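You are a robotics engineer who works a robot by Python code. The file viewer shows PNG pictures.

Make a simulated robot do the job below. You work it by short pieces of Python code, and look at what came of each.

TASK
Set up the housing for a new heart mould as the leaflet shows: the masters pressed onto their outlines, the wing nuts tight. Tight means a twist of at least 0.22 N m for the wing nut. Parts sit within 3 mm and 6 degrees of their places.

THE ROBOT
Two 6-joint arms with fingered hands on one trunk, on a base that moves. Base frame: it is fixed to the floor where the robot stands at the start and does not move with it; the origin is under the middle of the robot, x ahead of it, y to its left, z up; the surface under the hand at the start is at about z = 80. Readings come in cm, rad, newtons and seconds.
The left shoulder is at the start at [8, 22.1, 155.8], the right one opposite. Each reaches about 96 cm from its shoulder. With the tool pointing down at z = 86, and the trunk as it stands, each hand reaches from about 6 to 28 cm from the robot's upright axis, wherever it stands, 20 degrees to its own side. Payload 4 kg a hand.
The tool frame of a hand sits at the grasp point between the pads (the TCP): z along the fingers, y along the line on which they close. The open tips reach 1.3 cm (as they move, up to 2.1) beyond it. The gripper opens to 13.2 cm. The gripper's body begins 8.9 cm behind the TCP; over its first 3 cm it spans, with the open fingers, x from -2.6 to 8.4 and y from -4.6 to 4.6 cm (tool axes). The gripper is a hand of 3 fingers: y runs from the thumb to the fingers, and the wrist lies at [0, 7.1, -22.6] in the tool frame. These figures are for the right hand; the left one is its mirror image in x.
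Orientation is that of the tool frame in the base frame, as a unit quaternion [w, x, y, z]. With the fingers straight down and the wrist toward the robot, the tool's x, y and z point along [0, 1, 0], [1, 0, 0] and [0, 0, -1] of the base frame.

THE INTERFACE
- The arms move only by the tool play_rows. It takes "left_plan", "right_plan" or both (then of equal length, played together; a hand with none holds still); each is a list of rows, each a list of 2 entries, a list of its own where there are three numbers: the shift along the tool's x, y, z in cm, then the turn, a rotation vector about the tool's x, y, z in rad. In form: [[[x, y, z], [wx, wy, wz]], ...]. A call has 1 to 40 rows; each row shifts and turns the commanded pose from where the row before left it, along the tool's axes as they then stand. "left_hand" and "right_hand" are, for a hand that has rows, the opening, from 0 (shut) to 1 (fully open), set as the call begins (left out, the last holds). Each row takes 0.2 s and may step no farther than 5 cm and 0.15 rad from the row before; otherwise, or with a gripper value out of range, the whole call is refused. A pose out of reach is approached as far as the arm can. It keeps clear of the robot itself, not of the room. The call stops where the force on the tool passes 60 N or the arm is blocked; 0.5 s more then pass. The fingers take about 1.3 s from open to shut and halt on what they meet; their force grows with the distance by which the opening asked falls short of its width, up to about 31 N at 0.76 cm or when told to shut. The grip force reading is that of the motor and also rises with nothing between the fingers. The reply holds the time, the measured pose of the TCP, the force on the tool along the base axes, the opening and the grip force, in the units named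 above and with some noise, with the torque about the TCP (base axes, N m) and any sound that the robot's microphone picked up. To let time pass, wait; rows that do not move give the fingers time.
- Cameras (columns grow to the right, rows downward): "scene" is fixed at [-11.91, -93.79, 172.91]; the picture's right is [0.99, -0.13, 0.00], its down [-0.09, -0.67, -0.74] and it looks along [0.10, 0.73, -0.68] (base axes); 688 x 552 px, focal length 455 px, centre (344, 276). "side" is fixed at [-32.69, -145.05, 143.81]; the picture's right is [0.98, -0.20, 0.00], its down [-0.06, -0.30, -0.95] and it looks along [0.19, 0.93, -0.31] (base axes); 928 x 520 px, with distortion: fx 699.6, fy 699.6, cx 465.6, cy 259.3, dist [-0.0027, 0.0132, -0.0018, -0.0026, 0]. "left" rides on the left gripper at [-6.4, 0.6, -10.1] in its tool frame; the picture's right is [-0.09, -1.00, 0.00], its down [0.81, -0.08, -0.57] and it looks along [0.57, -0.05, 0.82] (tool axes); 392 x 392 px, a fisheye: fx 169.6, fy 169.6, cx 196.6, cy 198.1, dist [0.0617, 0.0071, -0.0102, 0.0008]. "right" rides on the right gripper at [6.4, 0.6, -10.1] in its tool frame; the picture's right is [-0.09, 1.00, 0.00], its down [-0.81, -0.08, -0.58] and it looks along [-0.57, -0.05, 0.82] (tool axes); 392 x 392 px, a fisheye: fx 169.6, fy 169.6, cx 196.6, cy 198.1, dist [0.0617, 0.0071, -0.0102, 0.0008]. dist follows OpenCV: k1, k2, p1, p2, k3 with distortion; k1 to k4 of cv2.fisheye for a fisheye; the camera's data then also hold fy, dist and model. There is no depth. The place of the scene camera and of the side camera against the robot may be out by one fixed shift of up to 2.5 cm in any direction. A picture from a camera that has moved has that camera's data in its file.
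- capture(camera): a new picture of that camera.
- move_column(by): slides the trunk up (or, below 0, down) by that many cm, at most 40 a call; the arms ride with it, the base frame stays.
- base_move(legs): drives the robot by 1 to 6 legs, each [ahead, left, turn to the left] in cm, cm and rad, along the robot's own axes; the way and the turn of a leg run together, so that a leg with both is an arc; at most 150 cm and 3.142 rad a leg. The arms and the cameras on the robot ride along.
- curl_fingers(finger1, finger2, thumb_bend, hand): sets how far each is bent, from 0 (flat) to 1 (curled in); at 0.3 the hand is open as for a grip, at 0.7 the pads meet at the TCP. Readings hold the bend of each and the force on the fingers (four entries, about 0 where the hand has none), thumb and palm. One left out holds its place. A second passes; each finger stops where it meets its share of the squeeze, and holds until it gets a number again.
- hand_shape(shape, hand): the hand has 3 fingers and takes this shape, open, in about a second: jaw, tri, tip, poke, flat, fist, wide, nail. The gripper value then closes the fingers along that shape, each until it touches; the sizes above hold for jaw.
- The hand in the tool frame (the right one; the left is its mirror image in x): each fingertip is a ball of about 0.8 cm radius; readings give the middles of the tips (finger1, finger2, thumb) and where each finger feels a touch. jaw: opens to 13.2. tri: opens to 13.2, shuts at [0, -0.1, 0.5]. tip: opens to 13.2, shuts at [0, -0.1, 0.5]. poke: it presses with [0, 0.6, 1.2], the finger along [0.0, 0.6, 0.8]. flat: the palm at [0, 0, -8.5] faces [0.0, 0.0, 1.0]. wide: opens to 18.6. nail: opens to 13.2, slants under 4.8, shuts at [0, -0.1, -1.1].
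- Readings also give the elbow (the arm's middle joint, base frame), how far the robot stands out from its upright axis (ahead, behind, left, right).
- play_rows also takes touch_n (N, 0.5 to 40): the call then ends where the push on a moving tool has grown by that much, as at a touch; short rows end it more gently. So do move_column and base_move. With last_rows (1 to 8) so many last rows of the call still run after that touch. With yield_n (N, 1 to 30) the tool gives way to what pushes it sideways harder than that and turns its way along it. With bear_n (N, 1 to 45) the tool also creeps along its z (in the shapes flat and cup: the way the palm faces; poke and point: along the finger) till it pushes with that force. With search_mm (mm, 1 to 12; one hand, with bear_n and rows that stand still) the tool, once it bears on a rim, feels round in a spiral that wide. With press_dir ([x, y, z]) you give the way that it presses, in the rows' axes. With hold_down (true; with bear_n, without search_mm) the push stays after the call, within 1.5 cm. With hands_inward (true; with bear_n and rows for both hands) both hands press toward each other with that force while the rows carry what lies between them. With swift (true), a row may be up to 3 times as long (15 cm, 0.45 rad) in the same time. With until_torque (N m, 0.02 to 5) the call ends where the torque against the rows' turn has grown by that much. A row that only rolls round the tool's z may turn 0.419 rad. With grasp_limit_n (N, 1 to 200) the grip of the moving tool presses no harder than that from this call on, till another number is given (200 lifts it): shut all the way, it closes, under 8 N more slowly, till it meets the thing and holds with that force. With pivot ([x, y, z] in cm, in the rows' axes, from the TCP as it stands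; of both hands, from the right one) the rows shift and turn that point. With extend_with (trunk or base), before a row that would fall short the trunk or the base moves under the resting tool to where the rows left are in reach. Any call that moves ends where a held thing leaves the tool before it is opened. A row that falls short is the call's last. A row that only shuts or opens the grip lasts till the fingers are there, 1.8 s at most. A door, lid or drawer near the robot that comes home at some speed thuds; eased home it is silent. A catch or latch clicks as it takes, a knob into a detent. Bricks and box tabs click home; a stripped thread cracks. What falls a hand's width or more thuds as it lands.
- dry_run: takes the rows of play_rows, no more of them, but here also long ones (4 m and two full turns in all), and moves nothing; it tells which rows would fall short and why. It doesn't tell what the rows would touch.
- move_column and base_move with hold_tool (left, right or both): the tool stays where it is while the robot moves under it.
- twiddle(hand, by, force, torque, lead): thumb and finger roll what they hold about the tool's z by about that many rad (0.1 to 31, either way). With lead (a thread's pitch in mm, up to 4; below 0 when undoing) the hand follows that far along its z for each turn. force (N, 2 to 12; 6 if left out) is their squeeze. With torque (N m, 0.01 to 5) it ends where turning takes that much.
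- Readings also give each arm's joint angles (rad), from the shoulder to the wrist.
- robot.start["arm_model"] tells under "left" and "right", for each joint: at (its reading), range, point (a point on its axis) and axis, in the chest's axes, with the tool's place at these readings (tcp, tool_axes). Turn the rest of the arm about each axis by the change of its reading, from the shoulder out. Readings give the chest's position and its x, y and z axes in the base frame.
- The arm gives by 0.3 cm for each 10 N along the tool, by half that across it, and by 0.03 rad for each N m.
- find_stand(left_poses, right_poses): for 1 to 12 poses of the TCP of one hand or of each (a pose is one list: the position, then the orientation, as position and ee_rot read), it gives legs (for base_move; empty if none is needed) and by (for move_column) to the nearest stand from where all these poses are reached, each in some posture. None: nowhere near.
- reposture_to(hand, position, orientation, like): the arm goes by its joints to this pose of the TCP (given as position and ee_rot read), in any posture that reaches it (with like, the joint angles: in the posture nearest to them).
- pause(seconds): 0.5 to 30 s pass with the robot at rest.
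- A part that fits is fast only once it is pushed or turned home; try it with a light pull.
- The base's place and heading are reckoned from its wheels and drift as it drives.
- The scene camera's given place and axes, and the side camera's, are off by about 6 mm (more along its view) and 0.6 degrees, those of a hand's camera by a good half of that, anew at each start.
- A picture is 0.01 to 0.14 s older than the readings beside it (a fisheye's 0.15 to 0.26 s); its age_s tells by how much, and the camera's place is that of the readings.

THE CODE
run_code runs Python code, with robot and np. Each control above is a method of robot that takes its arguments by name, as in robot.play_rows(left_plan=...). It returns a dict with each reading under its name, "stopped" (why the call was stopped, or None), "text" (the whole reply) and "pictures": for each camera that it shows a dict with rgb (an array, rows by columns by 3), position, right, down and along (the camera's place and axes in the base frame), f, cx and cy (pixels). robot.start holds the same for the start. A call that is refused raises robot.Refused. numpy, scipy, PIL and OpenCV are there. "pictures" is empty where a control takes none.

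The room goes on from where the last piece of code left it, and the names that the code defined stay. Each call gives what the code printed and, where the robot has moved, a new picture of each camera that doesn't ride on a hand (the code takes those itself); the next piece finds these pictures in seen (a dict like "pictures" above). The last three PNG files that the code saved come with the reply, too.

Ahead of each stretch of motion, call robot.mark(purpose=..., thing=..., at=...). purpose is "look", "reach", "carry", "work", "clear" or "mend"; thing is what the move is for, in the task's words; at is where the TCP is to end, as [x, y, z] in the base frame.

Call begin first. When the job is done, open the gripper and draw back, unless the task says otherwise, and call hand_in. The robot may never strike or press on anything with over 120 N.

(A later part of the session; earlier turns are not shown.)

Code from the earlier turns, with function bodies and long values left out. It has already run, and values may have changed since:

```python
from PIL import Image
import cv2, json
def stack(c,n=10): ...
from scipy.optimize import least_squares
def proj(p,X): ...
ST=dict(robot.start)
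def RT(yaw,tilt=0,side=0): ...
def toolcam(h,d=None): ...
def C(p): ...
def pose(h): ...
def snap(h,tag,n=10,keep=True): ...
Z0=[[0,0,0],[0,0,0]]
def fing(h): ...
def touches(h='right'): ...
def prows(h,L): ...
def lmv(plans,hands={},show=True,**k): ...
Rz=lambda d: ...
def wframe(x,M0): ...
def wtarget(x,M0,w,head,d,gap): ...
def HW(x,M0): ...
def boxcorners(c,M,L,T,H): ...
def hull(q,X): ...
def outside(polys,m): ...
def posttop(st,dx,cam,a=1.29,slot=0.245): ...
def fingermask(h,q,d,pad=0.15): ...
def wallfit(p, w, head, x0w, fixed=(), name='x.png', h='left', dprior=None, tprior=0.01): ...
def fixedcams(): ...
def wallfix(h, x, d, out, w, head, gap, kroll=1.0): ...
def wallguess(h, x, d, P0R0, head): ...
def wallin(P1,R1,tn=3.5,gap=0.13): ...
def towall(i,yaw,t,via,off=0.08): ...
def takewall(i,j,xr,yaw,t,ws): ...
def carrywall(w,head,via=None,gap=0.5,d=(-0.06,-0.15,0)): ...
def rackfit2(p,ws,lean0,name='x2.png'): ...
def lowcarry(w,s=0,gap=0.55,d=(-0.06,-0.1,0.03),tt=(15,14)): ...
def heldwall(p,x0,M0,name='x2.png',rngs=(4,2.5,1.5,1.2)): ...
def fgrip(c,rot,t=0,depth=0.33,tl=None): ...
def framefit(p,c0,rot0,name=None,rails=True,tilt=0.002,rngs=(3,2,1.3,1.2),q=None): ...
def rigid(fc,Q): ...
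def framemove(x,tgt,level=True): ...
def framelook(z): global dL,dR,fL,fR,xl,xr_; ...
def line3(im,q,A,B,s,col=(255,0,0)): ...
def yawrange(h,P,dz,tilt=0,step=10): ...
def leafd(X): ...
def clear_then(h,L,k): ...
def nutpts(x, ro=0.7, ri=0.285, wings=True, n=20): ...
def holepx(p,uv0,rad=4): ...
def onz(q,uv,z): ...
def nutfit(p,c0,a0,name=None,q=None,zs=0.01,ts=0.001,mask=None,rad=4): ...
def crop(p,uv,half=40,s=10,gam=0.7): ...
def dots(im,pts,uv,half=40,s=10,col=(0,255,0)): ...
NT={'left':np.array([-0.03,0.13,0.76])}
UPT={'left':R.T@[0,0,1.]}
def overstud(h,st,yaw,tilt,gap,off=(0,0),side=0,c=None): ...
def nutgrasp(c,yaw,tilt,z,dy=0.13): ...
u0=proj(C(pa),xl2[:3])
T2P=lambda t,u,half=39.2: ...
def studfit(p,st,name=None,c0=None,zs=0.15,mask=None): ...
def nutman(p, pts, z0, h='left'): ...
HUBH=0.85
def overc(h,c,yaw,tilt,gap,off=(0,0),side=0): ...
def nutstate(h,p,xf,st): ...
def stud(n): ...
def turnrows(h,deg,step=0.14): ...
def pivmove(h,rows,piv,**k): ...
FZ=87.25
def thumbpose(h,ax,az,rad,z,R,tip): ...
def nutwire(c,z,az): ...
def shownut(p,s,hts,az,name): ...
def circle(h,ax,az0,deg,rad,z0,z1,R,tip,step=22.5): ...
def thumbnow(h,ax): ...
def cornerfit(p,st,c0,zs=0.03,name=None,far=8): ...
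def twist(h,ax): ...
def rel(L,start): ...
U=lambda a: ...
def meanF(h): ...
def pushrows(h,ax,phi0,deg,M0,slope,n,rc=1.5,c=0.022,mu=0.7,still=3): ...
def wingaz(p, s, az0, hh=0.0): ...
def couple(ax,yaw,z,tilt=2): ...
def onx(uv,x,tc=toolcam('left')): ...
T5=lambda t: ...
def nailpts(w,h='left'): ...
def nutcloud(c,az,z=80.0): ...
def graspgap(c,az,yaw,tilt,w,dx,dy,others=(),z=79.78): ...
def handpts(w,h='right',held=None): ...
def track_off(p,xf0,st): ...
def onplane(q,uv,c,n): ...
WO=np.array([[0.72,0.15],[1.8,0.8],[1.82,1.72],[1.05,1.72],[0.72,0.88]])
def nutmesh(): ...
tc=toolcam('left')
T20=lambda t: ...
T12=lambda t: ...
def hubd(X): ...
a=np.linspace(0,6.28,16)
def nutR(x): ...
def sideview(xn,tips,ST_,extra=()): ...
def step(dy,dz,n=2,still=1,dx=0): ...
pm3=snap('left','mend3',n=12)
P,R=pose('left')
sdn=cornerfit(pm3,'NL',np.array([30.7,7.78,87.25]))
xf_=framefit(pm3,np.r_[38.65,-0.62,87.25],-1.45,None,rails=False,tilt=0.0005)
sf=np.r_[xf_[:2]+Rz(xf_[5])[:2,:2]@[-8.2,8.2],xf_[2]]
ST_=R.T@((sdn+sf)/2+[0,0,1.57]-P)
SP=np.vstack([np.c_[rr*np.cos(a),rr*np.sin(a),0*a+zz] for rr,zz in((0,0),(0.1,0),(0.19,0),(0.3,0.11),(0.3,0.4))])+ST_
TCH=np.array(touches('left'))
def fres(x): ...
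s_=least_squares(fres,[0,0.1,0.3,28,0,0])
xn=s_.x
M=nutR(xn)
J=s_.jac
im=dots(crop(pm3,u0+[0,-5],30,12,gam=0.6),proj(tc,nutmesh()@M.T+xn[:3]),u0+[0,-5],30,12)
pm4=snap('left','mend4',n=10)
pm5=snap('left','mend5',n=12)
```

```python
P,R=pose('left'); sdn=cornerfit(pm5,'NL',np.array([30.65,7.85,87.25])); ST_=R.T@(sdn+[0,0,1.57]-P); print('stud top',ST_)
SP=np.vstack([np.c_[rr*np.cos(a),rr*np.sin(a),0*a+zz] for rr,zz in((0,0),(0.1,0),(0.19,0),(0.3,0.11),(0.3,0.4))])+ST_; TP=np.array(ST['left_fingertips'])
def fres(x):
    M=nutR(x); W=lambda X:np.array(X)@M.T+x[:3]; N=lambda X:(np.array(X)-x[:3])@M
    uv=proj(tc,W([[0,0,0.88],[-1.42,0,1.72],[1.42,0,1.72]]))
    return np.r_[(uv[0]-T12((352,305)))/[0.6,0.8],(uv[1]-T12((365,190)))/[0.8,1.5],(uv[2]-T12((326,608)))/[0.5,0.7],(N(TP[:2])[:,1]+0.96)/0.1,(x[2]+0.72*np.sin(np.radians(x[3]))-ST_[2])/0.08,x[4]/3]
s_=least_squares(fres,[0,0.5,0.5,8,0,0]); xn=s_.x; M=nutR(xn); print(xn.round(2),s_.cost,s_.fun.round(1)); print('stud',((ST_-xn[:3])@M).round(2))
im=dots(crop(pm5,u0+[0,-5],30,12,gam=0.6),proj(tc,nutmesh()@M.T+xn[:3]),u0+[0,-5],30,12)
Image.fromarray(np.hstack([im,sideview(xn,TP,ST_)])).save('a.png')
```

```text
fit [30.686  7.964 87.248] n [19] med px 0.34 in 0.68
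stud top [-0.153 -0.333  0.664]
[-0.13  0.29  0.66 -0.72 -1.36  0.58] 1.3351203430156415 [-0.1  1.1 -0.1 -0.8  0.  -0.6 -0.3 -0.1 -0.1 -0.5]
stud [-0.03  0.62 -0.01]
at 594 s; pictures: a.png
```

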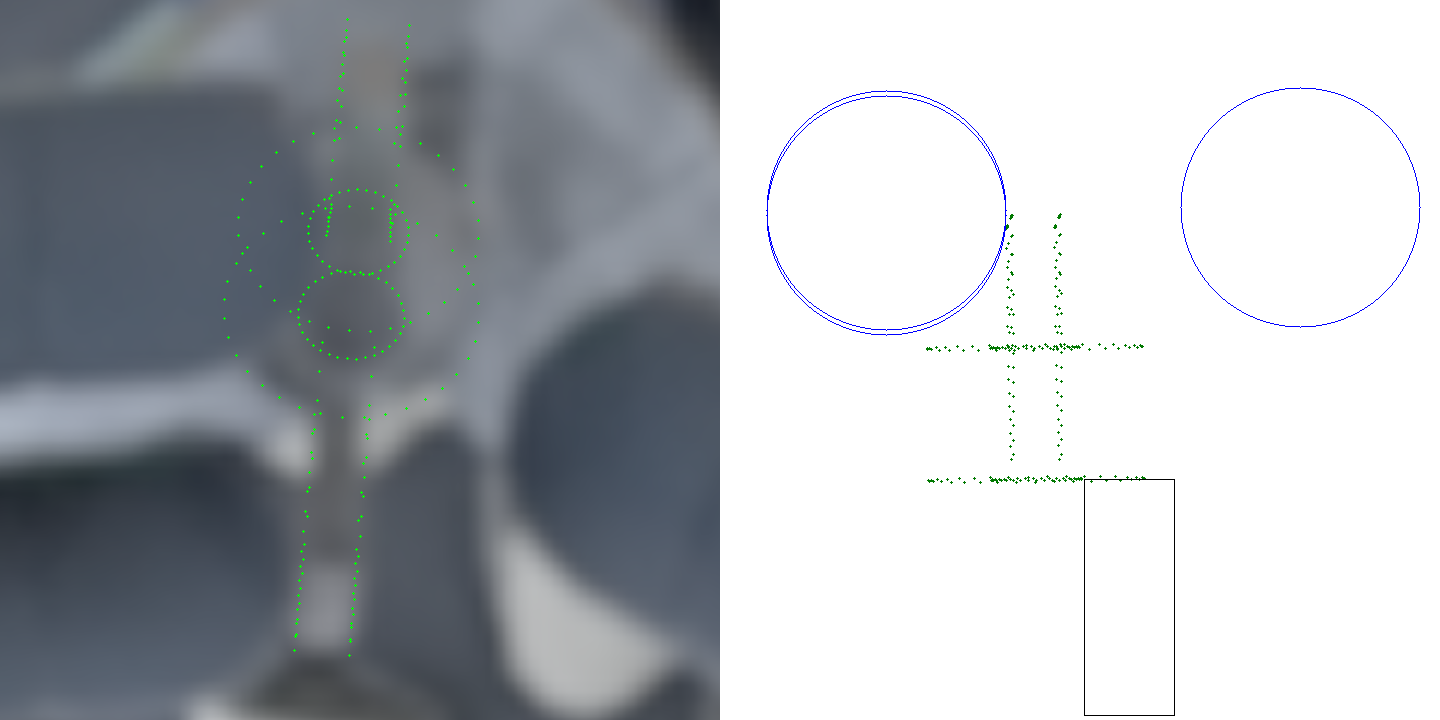

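```python
import inspect
from PIL import Image
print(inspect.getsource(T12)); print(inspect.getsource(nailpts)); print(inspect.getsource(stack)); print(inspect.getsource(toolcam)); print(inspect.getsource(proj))
p=snap('left','regrip0',10)
Image.fromarray(crop(p,u0+[0,-5],30,12,gam=0.6)).save('a.png')
Image.fromarray(crop(p,[196,196],196,2,gam=0.7)).save('b.png')
print(ST['text'])
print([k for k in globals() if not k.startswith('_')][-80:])
```

```text
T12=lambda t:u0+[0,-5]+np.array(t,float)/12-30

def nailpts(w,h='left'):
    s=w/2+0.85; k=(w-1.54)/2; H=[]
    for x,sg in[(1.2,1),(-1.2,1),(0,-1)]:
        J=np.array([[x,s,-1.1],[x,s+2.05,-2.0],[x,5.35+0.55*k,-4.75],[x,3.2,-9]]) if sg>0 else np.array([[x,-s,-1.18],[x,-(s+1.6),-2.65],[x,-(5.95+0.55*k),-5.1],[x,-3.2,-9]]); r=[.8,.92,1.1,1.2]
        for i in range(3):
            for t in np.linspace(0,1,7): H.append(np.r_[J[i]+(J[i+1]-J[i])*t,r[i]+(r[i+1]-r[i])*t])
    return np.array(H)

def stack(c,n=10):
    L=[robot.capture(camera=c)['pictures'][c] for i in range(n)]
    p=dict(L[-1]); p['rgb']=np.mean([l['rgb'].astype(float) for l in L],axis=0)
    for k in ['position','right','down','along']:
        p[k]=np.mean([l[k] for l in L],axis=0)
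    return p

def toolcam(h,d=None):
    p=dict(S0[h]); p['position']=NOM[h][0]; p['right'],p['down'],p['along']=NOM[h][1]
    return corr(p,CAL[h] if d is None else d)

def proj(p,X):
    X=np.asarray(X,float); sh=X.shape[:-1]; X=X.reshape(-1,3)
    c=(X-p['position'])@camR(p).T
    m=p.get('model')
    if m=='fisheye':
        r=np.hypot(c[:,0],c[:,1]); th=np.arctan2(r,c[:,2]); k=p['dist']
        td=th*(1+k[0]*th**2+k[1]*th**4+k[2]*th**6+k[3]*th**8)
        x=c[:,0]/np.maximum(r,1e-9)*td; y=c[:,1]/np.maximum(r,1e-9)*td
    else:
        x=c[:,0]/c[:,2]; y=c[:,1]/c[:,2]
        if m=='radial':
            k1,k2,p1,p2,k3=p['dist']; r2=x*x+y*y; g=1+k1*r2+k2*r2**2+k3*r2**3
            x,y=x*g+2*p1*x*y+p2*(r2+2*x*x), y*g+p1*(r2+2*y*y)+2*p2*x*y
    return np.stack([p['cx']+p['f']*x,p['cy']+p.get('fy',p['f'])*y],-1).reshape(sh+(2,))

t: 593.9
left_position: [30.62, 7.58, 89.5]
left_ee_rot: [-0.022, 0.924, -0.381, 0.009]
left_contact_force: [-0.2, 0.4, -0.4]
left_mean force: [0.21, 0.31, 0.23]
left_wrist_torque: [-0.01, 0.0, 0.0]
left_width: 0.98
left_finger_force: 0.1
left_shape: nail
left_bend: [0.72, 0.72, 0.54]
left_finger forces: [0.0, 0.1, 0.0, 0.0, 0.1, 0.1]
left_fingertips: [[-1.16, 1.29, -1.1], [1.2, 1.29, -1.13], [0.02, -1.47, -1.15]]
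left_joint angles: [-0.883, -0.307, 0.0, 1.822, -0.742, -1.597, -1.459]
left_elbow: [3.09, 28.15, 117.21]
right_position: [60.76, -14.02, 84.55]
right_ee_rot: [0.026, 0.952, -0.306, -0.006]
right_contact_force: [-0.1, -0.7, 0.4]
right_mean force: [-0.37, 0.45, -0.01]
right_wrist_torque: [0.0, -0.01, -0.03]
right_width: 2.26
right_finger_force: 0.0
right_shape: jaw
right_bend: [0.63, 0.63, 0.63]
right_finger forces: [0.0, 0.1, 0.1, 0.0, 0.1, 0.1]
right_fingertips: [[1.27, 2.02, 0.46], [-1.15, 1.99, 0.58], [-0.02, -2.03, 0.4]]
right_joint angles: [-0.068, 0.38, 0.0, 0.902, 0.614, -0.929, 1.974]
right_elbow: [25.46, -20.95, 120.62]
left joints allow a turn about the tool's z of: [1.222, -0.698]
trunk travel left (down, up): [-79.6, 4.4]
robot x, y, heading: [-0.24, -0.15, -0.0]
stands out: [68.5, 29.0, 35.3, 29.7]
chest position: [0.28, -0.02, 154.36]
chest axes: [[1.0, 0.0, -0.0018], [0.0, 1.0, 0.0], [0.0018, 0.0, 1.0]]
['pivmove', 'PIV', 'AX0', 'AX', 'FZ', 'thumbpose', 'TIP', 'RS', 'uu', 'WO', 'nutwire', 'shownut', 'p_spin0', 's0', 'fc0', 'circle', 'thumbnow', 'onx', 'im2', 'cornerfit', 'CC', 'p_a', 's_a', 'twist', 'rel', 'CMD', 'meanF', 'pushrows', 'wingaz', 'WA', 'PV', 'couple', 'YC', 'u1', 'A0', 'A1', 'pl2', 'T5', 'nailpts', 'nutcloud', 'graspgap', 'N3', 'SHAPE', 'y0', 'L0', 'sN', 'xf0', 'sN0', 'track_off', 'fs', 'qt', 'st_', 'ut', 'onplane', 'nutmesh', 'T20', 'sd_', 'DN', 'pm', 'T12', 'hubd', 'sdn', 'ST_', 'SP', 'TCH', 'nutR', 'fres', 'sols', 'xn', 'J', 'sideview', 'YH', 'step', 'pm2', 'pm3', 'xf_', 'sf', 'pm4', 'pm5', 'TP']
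at 594 s; pictures: a.png, b.png
```

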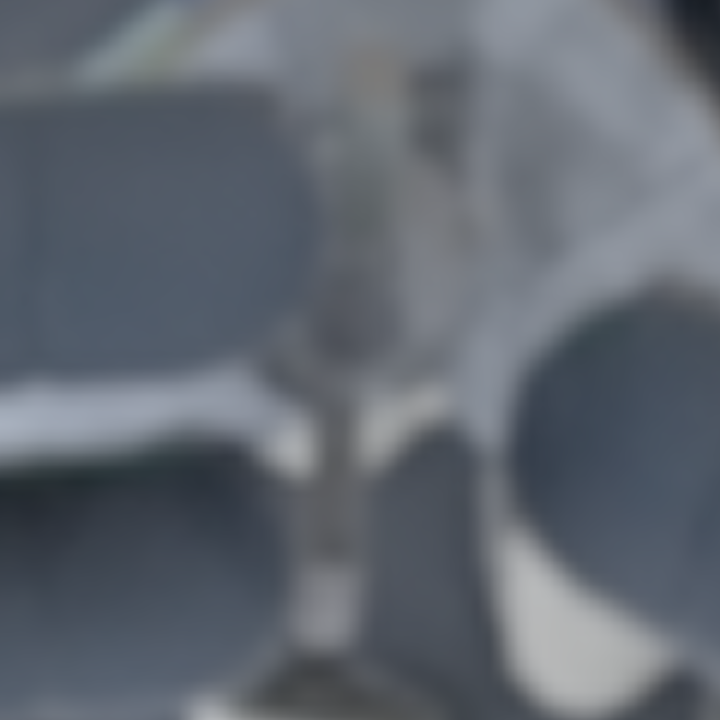

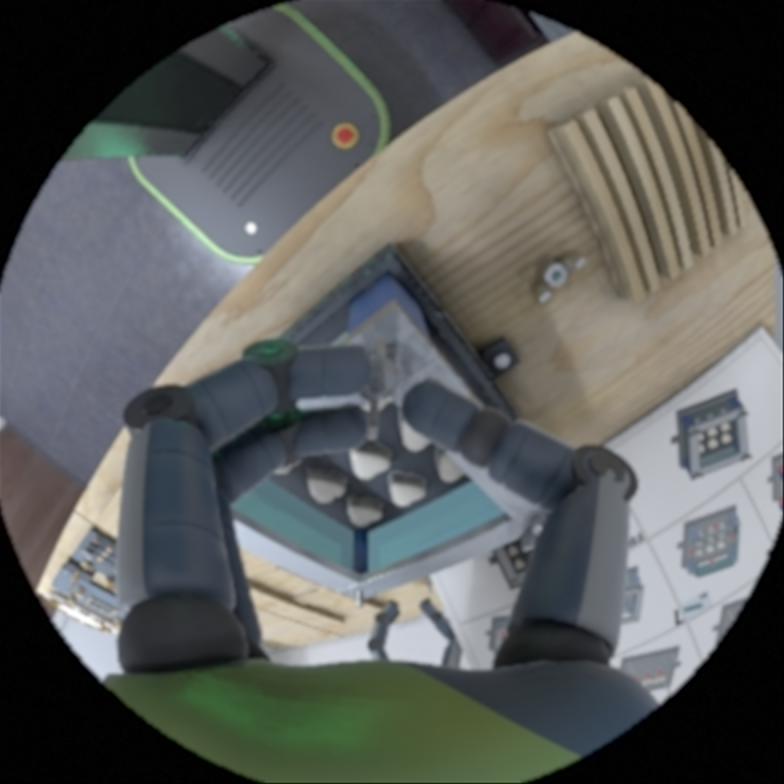

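```python
h='left'
print(WO)
P,R=pose(h); YH=R.T@np.r_[(R[:,1][:2]/np.linalg.norm(R[:,1][:2])),0]; DN=R.T@[0,0,-1.]
PB0=(P.copy(),R.copy())
robot.mark(purpose='mend',thing='wing nut',at=(P+[0,0,-1.15]).round(2).tolist())
n=3
sh=(YH*(-0.06)+DN*0.6+np.array([-0.05,0,0]))/n
rows=[[sh.tolist(),[-np.radians(4.2)/n,0,0]]]*n+[Z0]
r=pivmove(h,rows,[0,0.29,-1.1])
p=snap(h,'regrip1',8)
Image.fromarray(crop(p,u0+[0,-5],30,12,gam=0.6)).save('a.png')
tc=toolcam(h)
def expnut(xn,P0R0,h='left'):
    P0,R0=P0R0; P,R=pose(h); X=nutmesh()@nutR(xn).T+xn[:3]; return (X@R0.T+P0-P)@R
Xe=expnut(np.array([-0.13,0.29,0.66,-0.7,0,0]),PB0)
im=crop(p,u0+[0,-5],30,12,gam=0.6).copy()
for u in proj(tc,Xe): cv2.circle(im,tuple(np.round((u-(u0+[0,-5])+30)*12).astype(int).tolist()),1,(0,255,0),-1)
Image.fromarray(im).save('b.png')
```

```text
[[0.72 0.15]
 [1.8  0.8 ]
 [1.82 1.72]
 [1.05 1.72]
 [0.72 0.88]]
t=595.0 stopped=None
 left [  30.531    7.659   88.94  -134.879    1.249    0.042] F=[-0.7  0.6 -0.8] T=[0.03 0.03 0.01] w=0.98 gf=0.1
 ff [0.0, 0.1, 0.0, 0.0, 0.1, 0.1] tips [[-1.16, 1.29, -1.1], [1.2, 1.29, -1.13], [0.02, -1.47, -1.15]] [] []
at 595 s; pictures: scene, side, a.png, b.png
```

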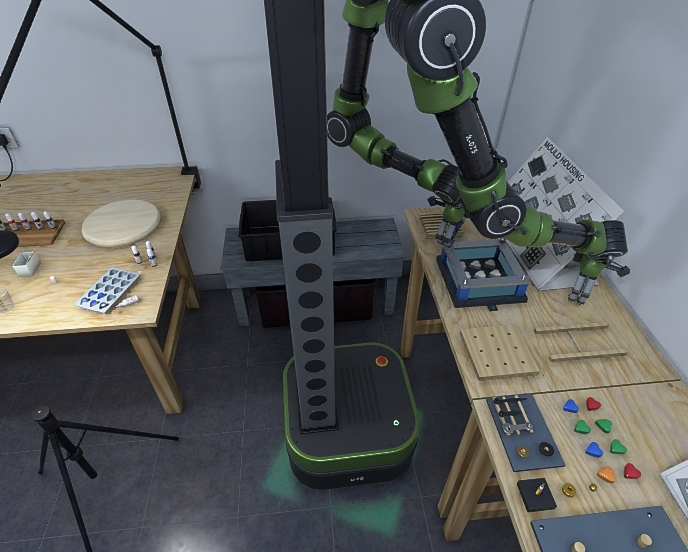

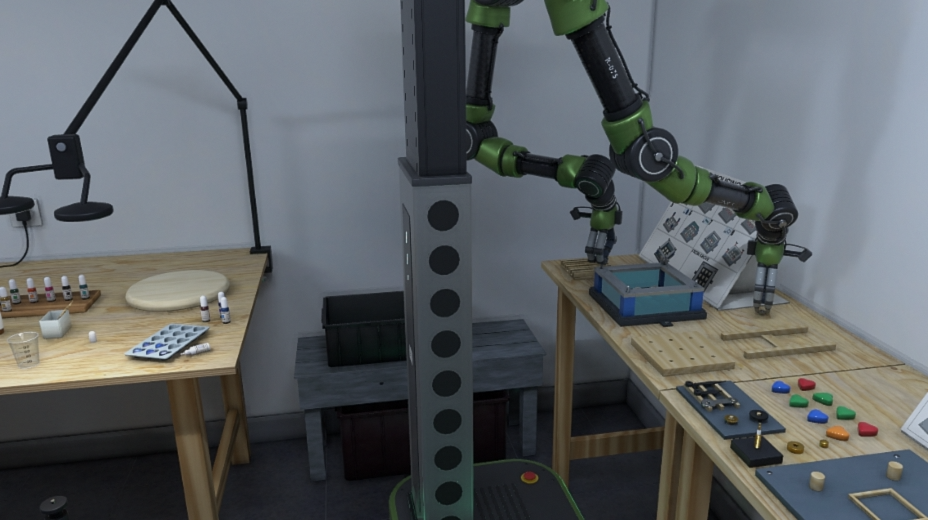

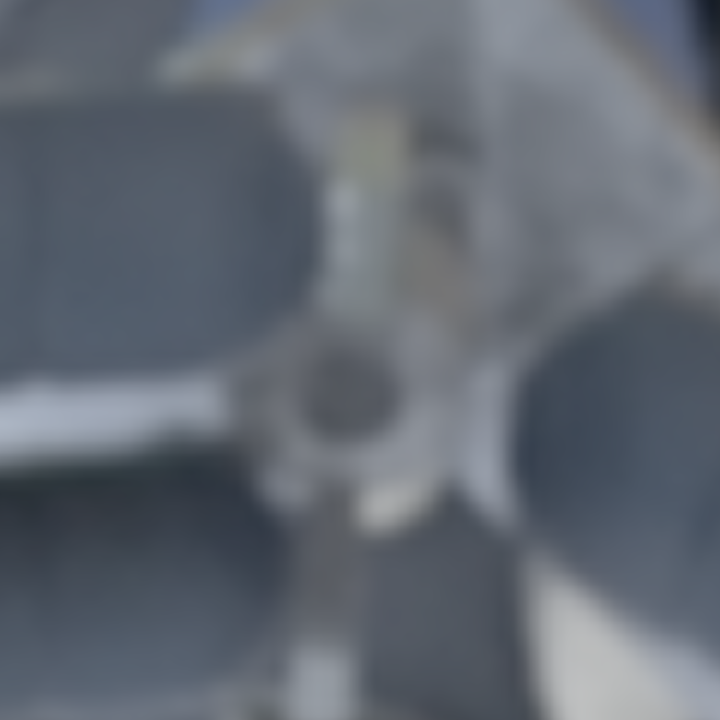

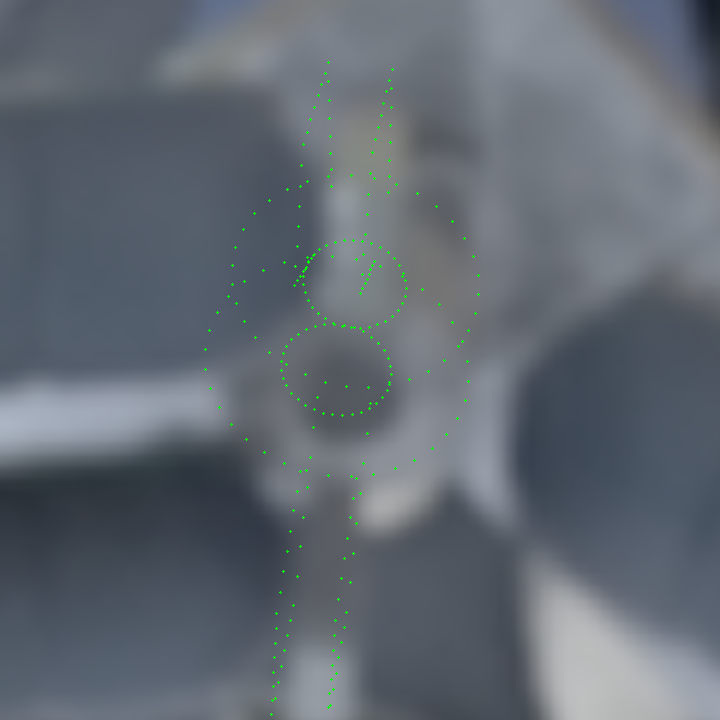

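```python
P,R=pose(h); nb=PB0[0]+PB0[1]@np.array([-0.13,0.29,0.66]); TPS=np.array(ST['left_fingertips'])
print('nut bottom',nb,'ball heights',(TPS@R.T+P)[:,2]-nb[2])
YH=R.T@np.r_[(R[:,1][:2]/np.linalg.norm(R[:,1][:2])),0]; DN=R.T@[0,0,-1.]
r=lmv({h:step(-0.05,0.58,2,1)}); fing(h)
P,R=pose(h); print('ball heights',(TPS@R.T+P)[:,2]-nb[2])
p=snap(h,'regrip2',8)
Image.fromarray(crop(p,u0+[0,-5],30,12,gam=0.6)).save('a.png')
Xe=expnut(np.array([-0.13,0.29,0.66,-0.7,0,0]),PB0)
im=crop(p,u0+[0,-5],30,12,gam=0.6).copy()
for u in proj(tc,Xe): cv2.circle(im,tuple(np.round((u-(u0+[0,-5])+30)*12).astype(int).tolist()),1,(0,255,0),-1)
Image.fromarray(im).save('b.png')
```

```text
nut bottom [30.263  7.507 88.793] ball heights [1.274 1.306 1.265]
t=595.8 stopped=None
 left [  30.525    7.735   88.248 -134.882    1.213    0.022] F=[ 0.4 -0.4 -1.2] T=[-0.03  0.02 -0.04] w=0.98 gf=0.0
 ff [0.0, 0.0, 0.0, 0.0, 0.0, 0.0] tips [[-1.16, 1.29, -1.1], [1.2, 1.29, -1.13], [0.02, -1.47, -1.15]] [] []
ball heights [0.582 0.613 0.574]
at 596 s; pictures: scene, side, a.png, b.png
```

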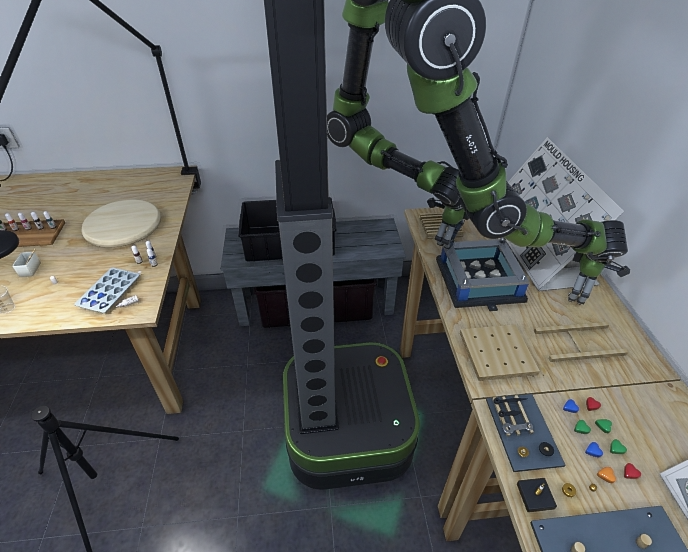

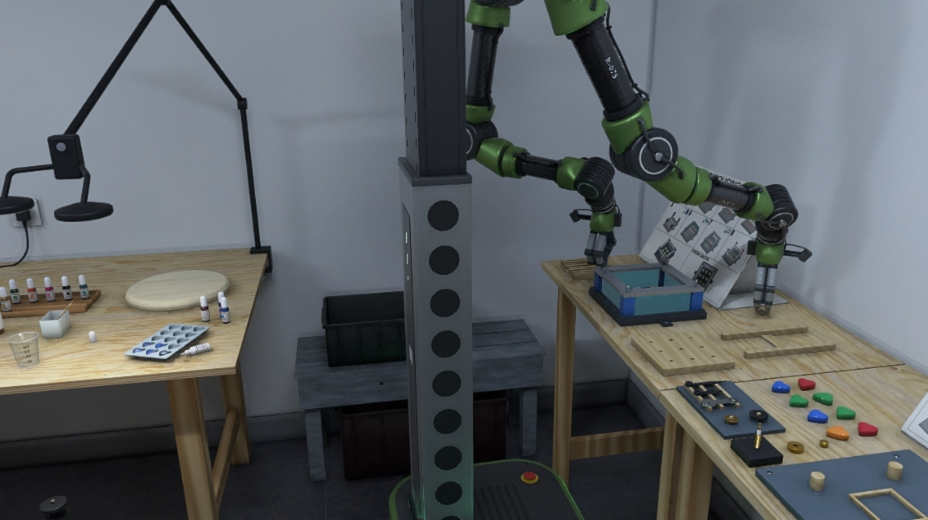

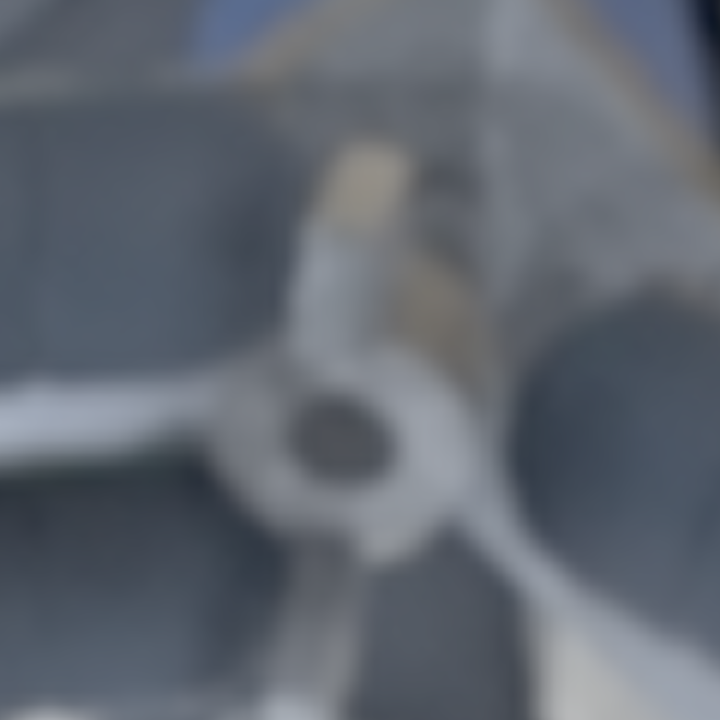

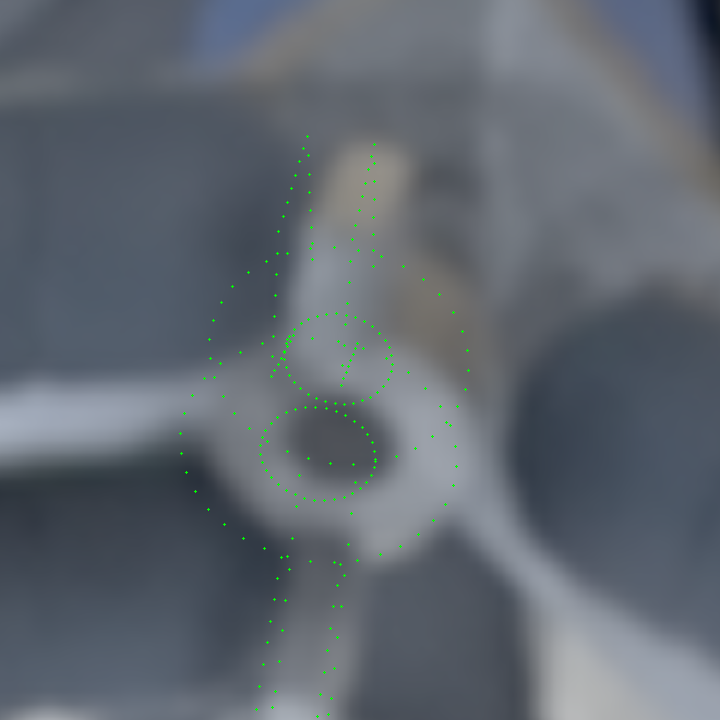

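```python
r=lmv({h:[Z0]*2},{h:0},grasp_limit_n=8); fing(h)
p=snap(h,'regrip3',10)
Image.fromarray(crop(p,u0+[0,-5],30,12,gam=0.6)).save('a.png')
Image.fromarray(crop(p,u0+[0,-5],60,6,gam=0.6)).save('b.png')
```

```text
t=596.7 stopped=None
 left [  30.512    7.754   88.196 -134.876    1.199    0.021] F=[-0.6  0.9 -0.7] T=[-0.03  0.01 -0.03] w=0.63 gf=8.0
 ff [3.0, 3.3, 0.1, 0.0, 6.3, 0.0] tips [[-1.2, 1.07, -1.03], [1.18, 1.06, -1.14], [0.01, -1.11, -1.31]] ['left_touch: [[-1.08, 0.47, -1.1], [1.13, 0.51, -1.2], [-0.05, -0.37, -1.23]]'] []
at 597 s; pictures: scene, side, a.png, b.png
```

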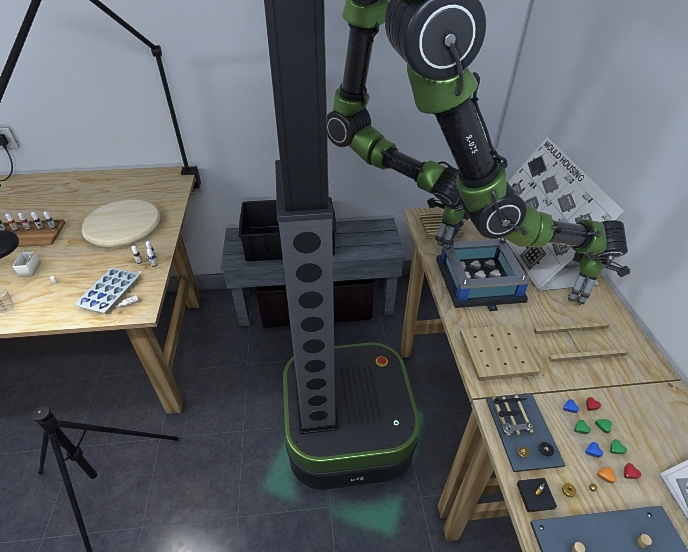

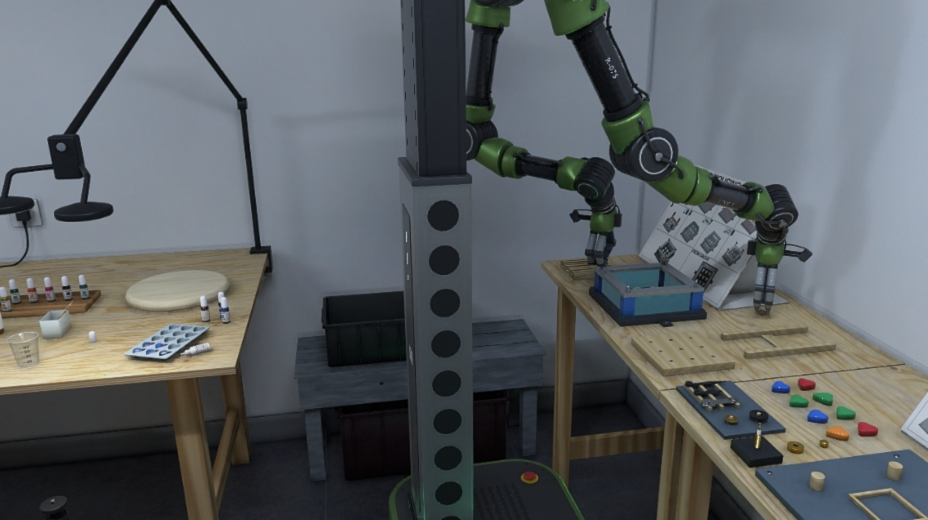

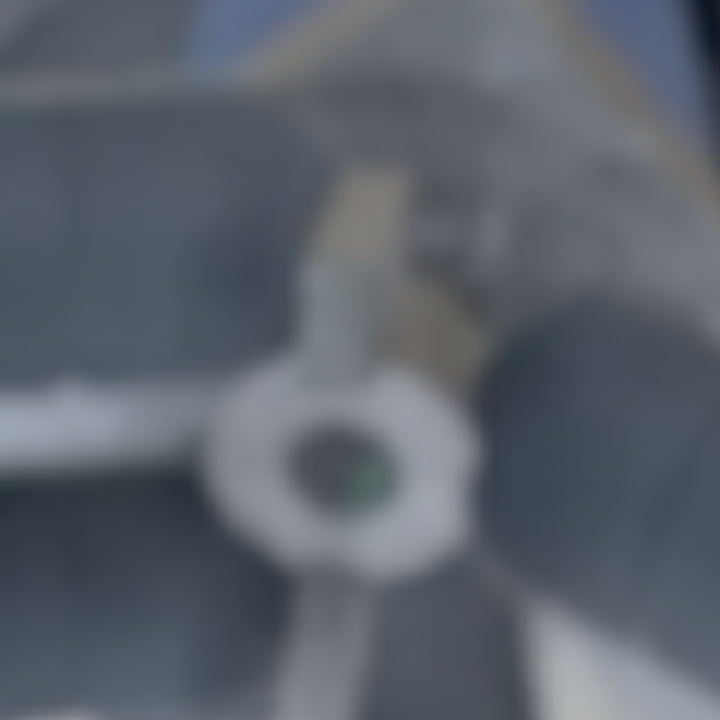

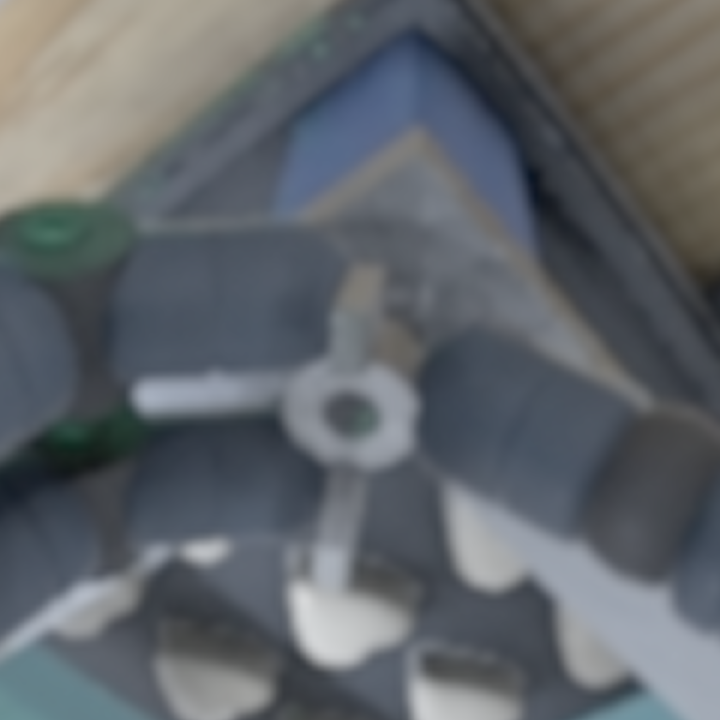

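```python
T6=lambda t:u0+[0,-5]+np.array(t,float)/6-60
pts=np.array([T12((341,468)),T12((362,215)),T6((335,568))])
hub,upv,Mn=nutman(p,pts,-1.45)
print(hub,upv)
Image.fromarray(crop(p,u0+[0,0],36,12,gam=0.6)).save('a.png')
im=crop(p,u0+[0,0],36,12,gam=0.6).copy()
X=(nutmesh()-[0,0,0.88])@np.diag([1,-1,-1.])@Mn.T+hub
for u in proj(tc,X): cv2.circle(im,tuple(np.round((u-(u0+[0,0])+36)*12).astype(int).tolist()),1,(0,255,0),-1)
Image.fromarray(im).save('b.png')
P,R=pose(h)
print('nut bottom world',P+R@(hub-0.88*upv),'up world',R@upv)
c0=np.r_[30.65,7.85,FZ]
cf=cornerfit(p,'NL',c0,name='c.png'); print('corner',cf, 'stud top in tool',R.T@(cf+[0,0,1.57]-P))
print(HUBH,NT,UPT)
```

```text
hub [-0.307  0.31  -1.694] rot deg [1.305 9.763 1.   ] res [ 0.2 -3.9 -0.2  3.8  0.1 -0.9 -2.4  5.7]
[-0.307  0.31  -1.694] [-0.17   0.021 -0.985]
nut bottom world [30.207  7.672 89.028] up world [-0.121  0.12   0.985]
fit [30.68   7.857 87.244] n [17] med px 0.27 in 0.88
corner [30.68   7.857 87.244] stud top in tool [ 0.047 -0.178 -0.622]
0.85 {'left': array([-0.09 ,  0.225, -1.02 ])} {'left': array([ 0.   , -0.026, -1.   ])}
at 597 s; pictures: a.png, b.png, c.png
```

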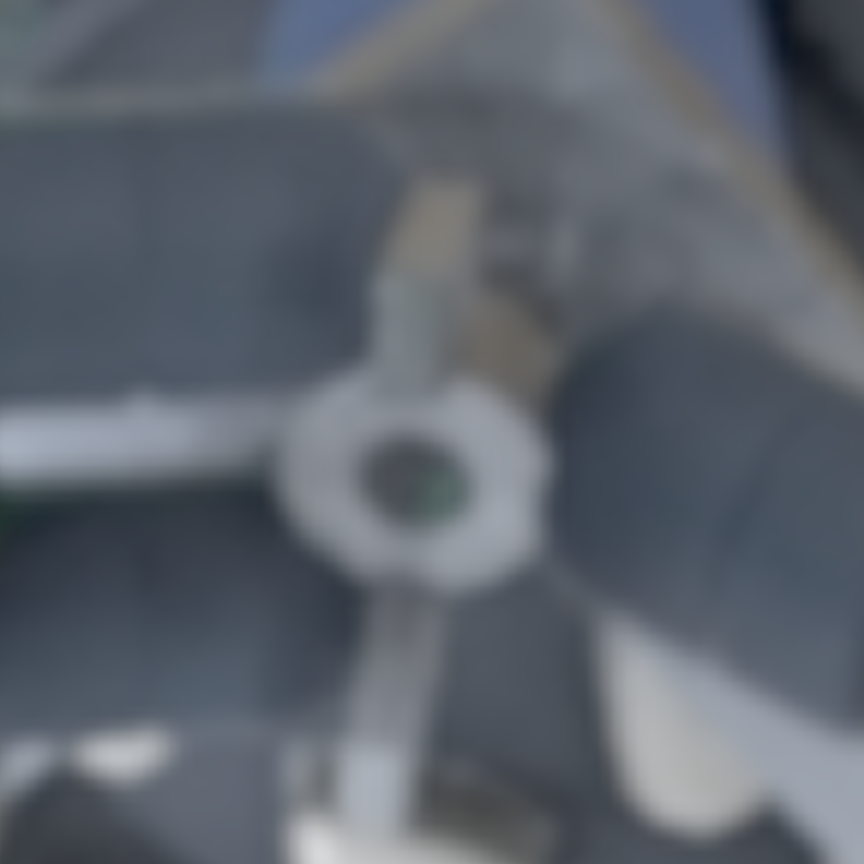

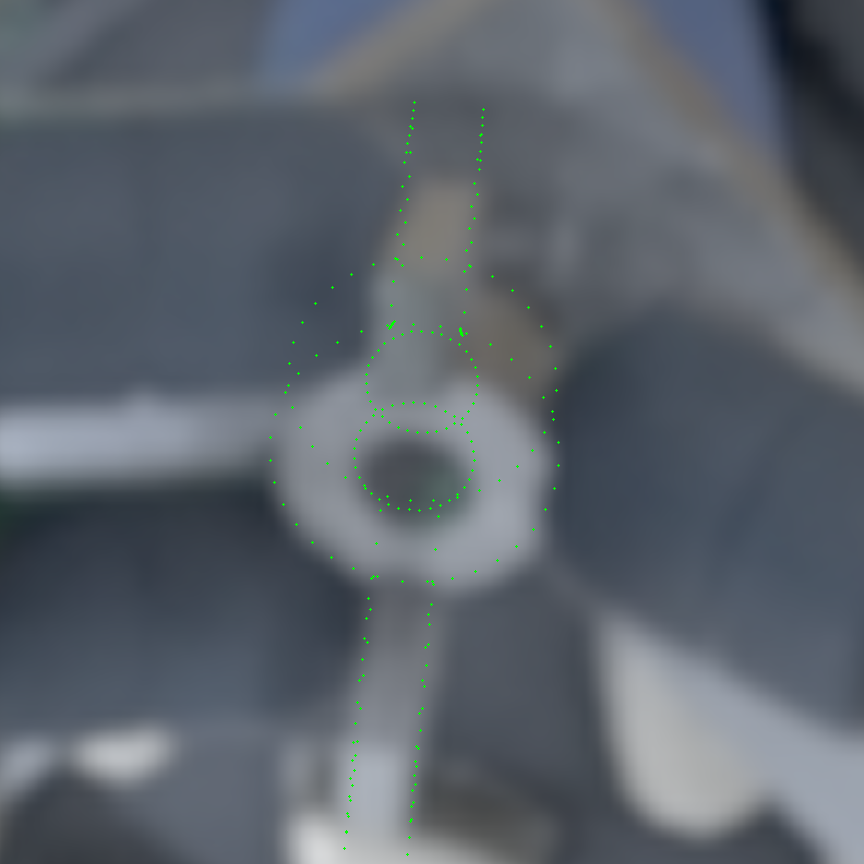

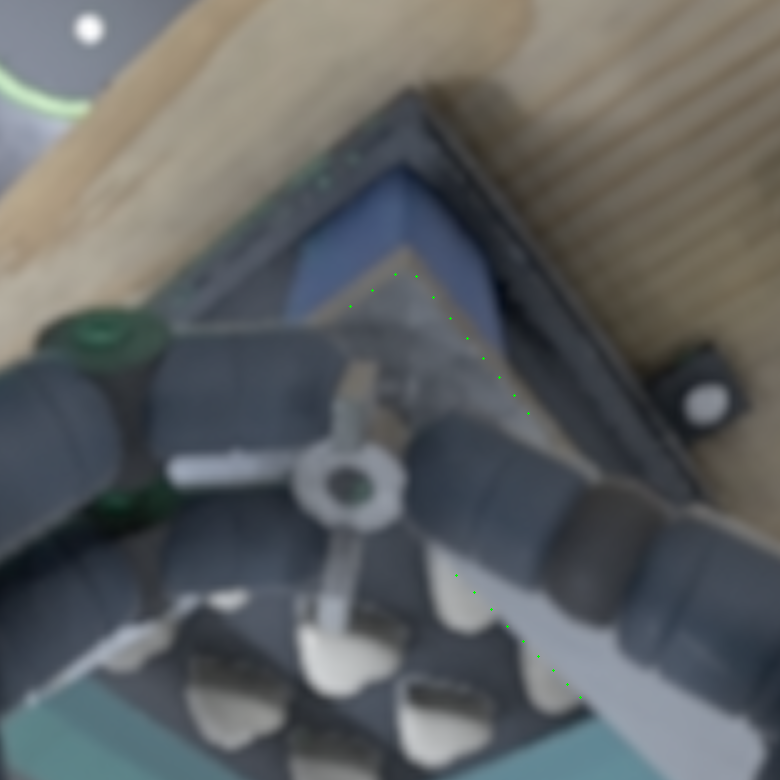

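```python
T36=lambda t:u0+np.array(t,float)/12-36
pts=np.array([T36((412,480)),T36((408,335)),T36((374,785))])
hub,upv,Mn=nutman(p,pts,-1.45)
def shown(p,hub,Mn,name,extra=None,h='left',c=None,half=36):
    c=u0 if c is None else c; tc=toolcam(h); im=crop(p,c,half,12,gam=0.6).copy(); f=lambda u:tuple(np.round((u-c+half)*12).astype(int).tolist())
    X=(nutmesh()-[0,0,0.88])@np.diag([1,-1,-1.])@Mn.T+hub
    for u in proj(tc,X): cv2.circle(im,f(u),1,(0,255,0),-1)
    if extra is not None:
        for u in proj(tc,extra): cv2.circle(im,f(u),1,(255,0,0),-1)
    Image.fromarray(im).save(name)
def studpts(cf,h):
    P,R=pose(h); a=np.linspace(0,2*np.pi,24); X=np.vstack([np.c_[r*np.cos(a),r*np.sin(a),0*a+z] for r,z in[(0.3,1.57),(0.3,0),(0.37,0)]])+cf; return (X-P)@R
shown(p,hub,Mn,'b.png',studpts(cf,h))
print('nut bottom tool',hub-0.88*upv,'world',P+R@(hub-0.88*upv),'up world',R@upv)
```

```text
hub [ 0.023  0.307 -1.465] rot deg [5.817 0.218 0.276] res [-0.   0.2  0.   0.   0.  -0.2 -0.2  0.1]
nut bottom tool [ 0.027  0.218 -0.59 ] world [30.386  7.59  88.79 ] up world [-0.06  -0.054  0.997]
at 597 s; pictures: b.png
```

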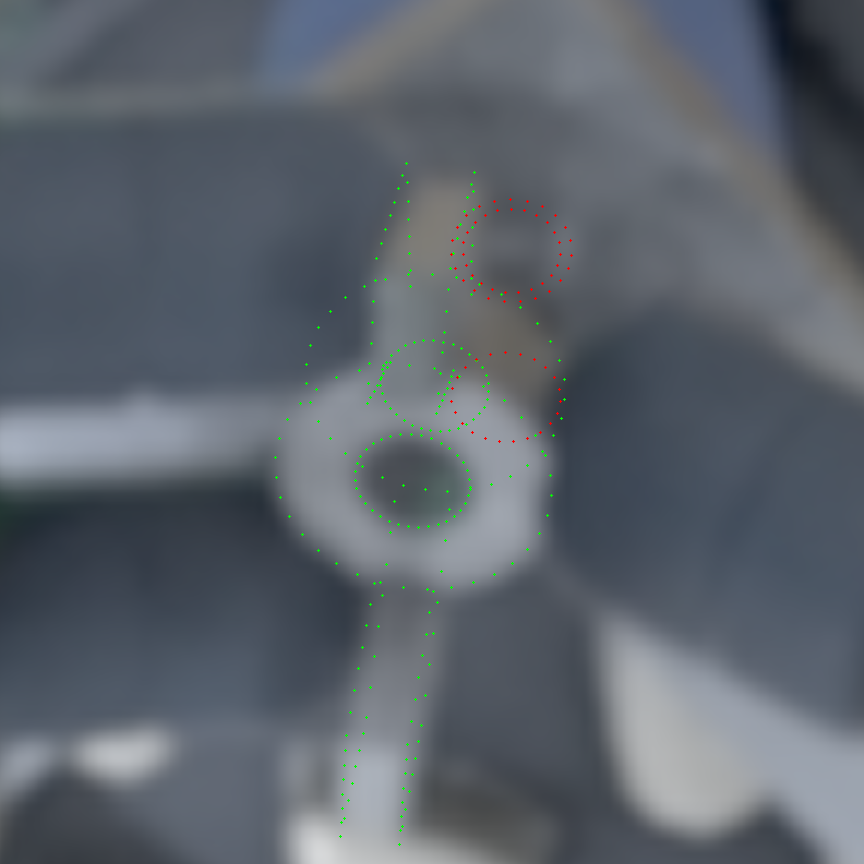

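```python
NT['left']=hub.copy(); UPT['left']=upv.copy(); HUBH=0.88
SC=cf+[0,0,1.57]
tg=overc(h,SC,-135,5.8,0.22)
print(tg[0],P, 'nut up', tg[1]@upv)
robot.mark(purpose='carry',thing='wing nut',at=(tg[0]+[0,0,-1.25]).round(2).tolist())
P,R=pose(h); mid=(P+(tg[0]-P)*[0.25,0.25,0.9],RT(-135,3.0))
r=lmv({h:prows(h,[mid,tg])+[Z0]}); fing(h)
p=snap(h,'overNL',10); P,R=pose(h)
cf=cornerfit(p,'NL',cf,name='c.png'); print('corner',cf,'stud top in tool',R.T@(cf+[0,0,1.57]-P),'nut bottom',hub-0.88*upv,'offset world',cf+[0,0,1.57]-(P+R@(hub-0.88*upv)),'up',R@upv)
shown(p,hub,Mn,'b.png',studpts(cf,h))
```

```text
[30.773  7.987 88.425] [30.512  7.754 88.196] nut up [-0.003  0.003  1.   ]
t=597.7 stopped=None
 left [  30.749    7.944   88.44  -134.956    5.916    0.062] F=[-0.4 -0.2  0.2] T=[ 0.03  0.   -0.01] w=0.65 gf=7.9
 ff [3.1, 3.3, 0.0, 0.1, 6.3, 0.0] tips [[-1.2, 1.07, -1.03], [1.18, 1.06, -1.14], [0.01, -1.11, -1.31]] ['left_touch: [[-1.1, 0.49, -1.21], [1.06, 0.56, -1.24], [-0.01, -0.51, -1.18]]'] []
fit [30.62   7.847 87.244] n [19] med px 0.15 in 0.95
corner [30.62   7.847 87.244] stud top in tool [-0.022  0.197 -0.355] nut bottom [ 0.027  0.218 -0.59 ] offset world [-0.037  0.032 -0.235] up [-0.002  0.005  1.   ]
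at 598 s; pictures: scene, side, c.png, b.png
```

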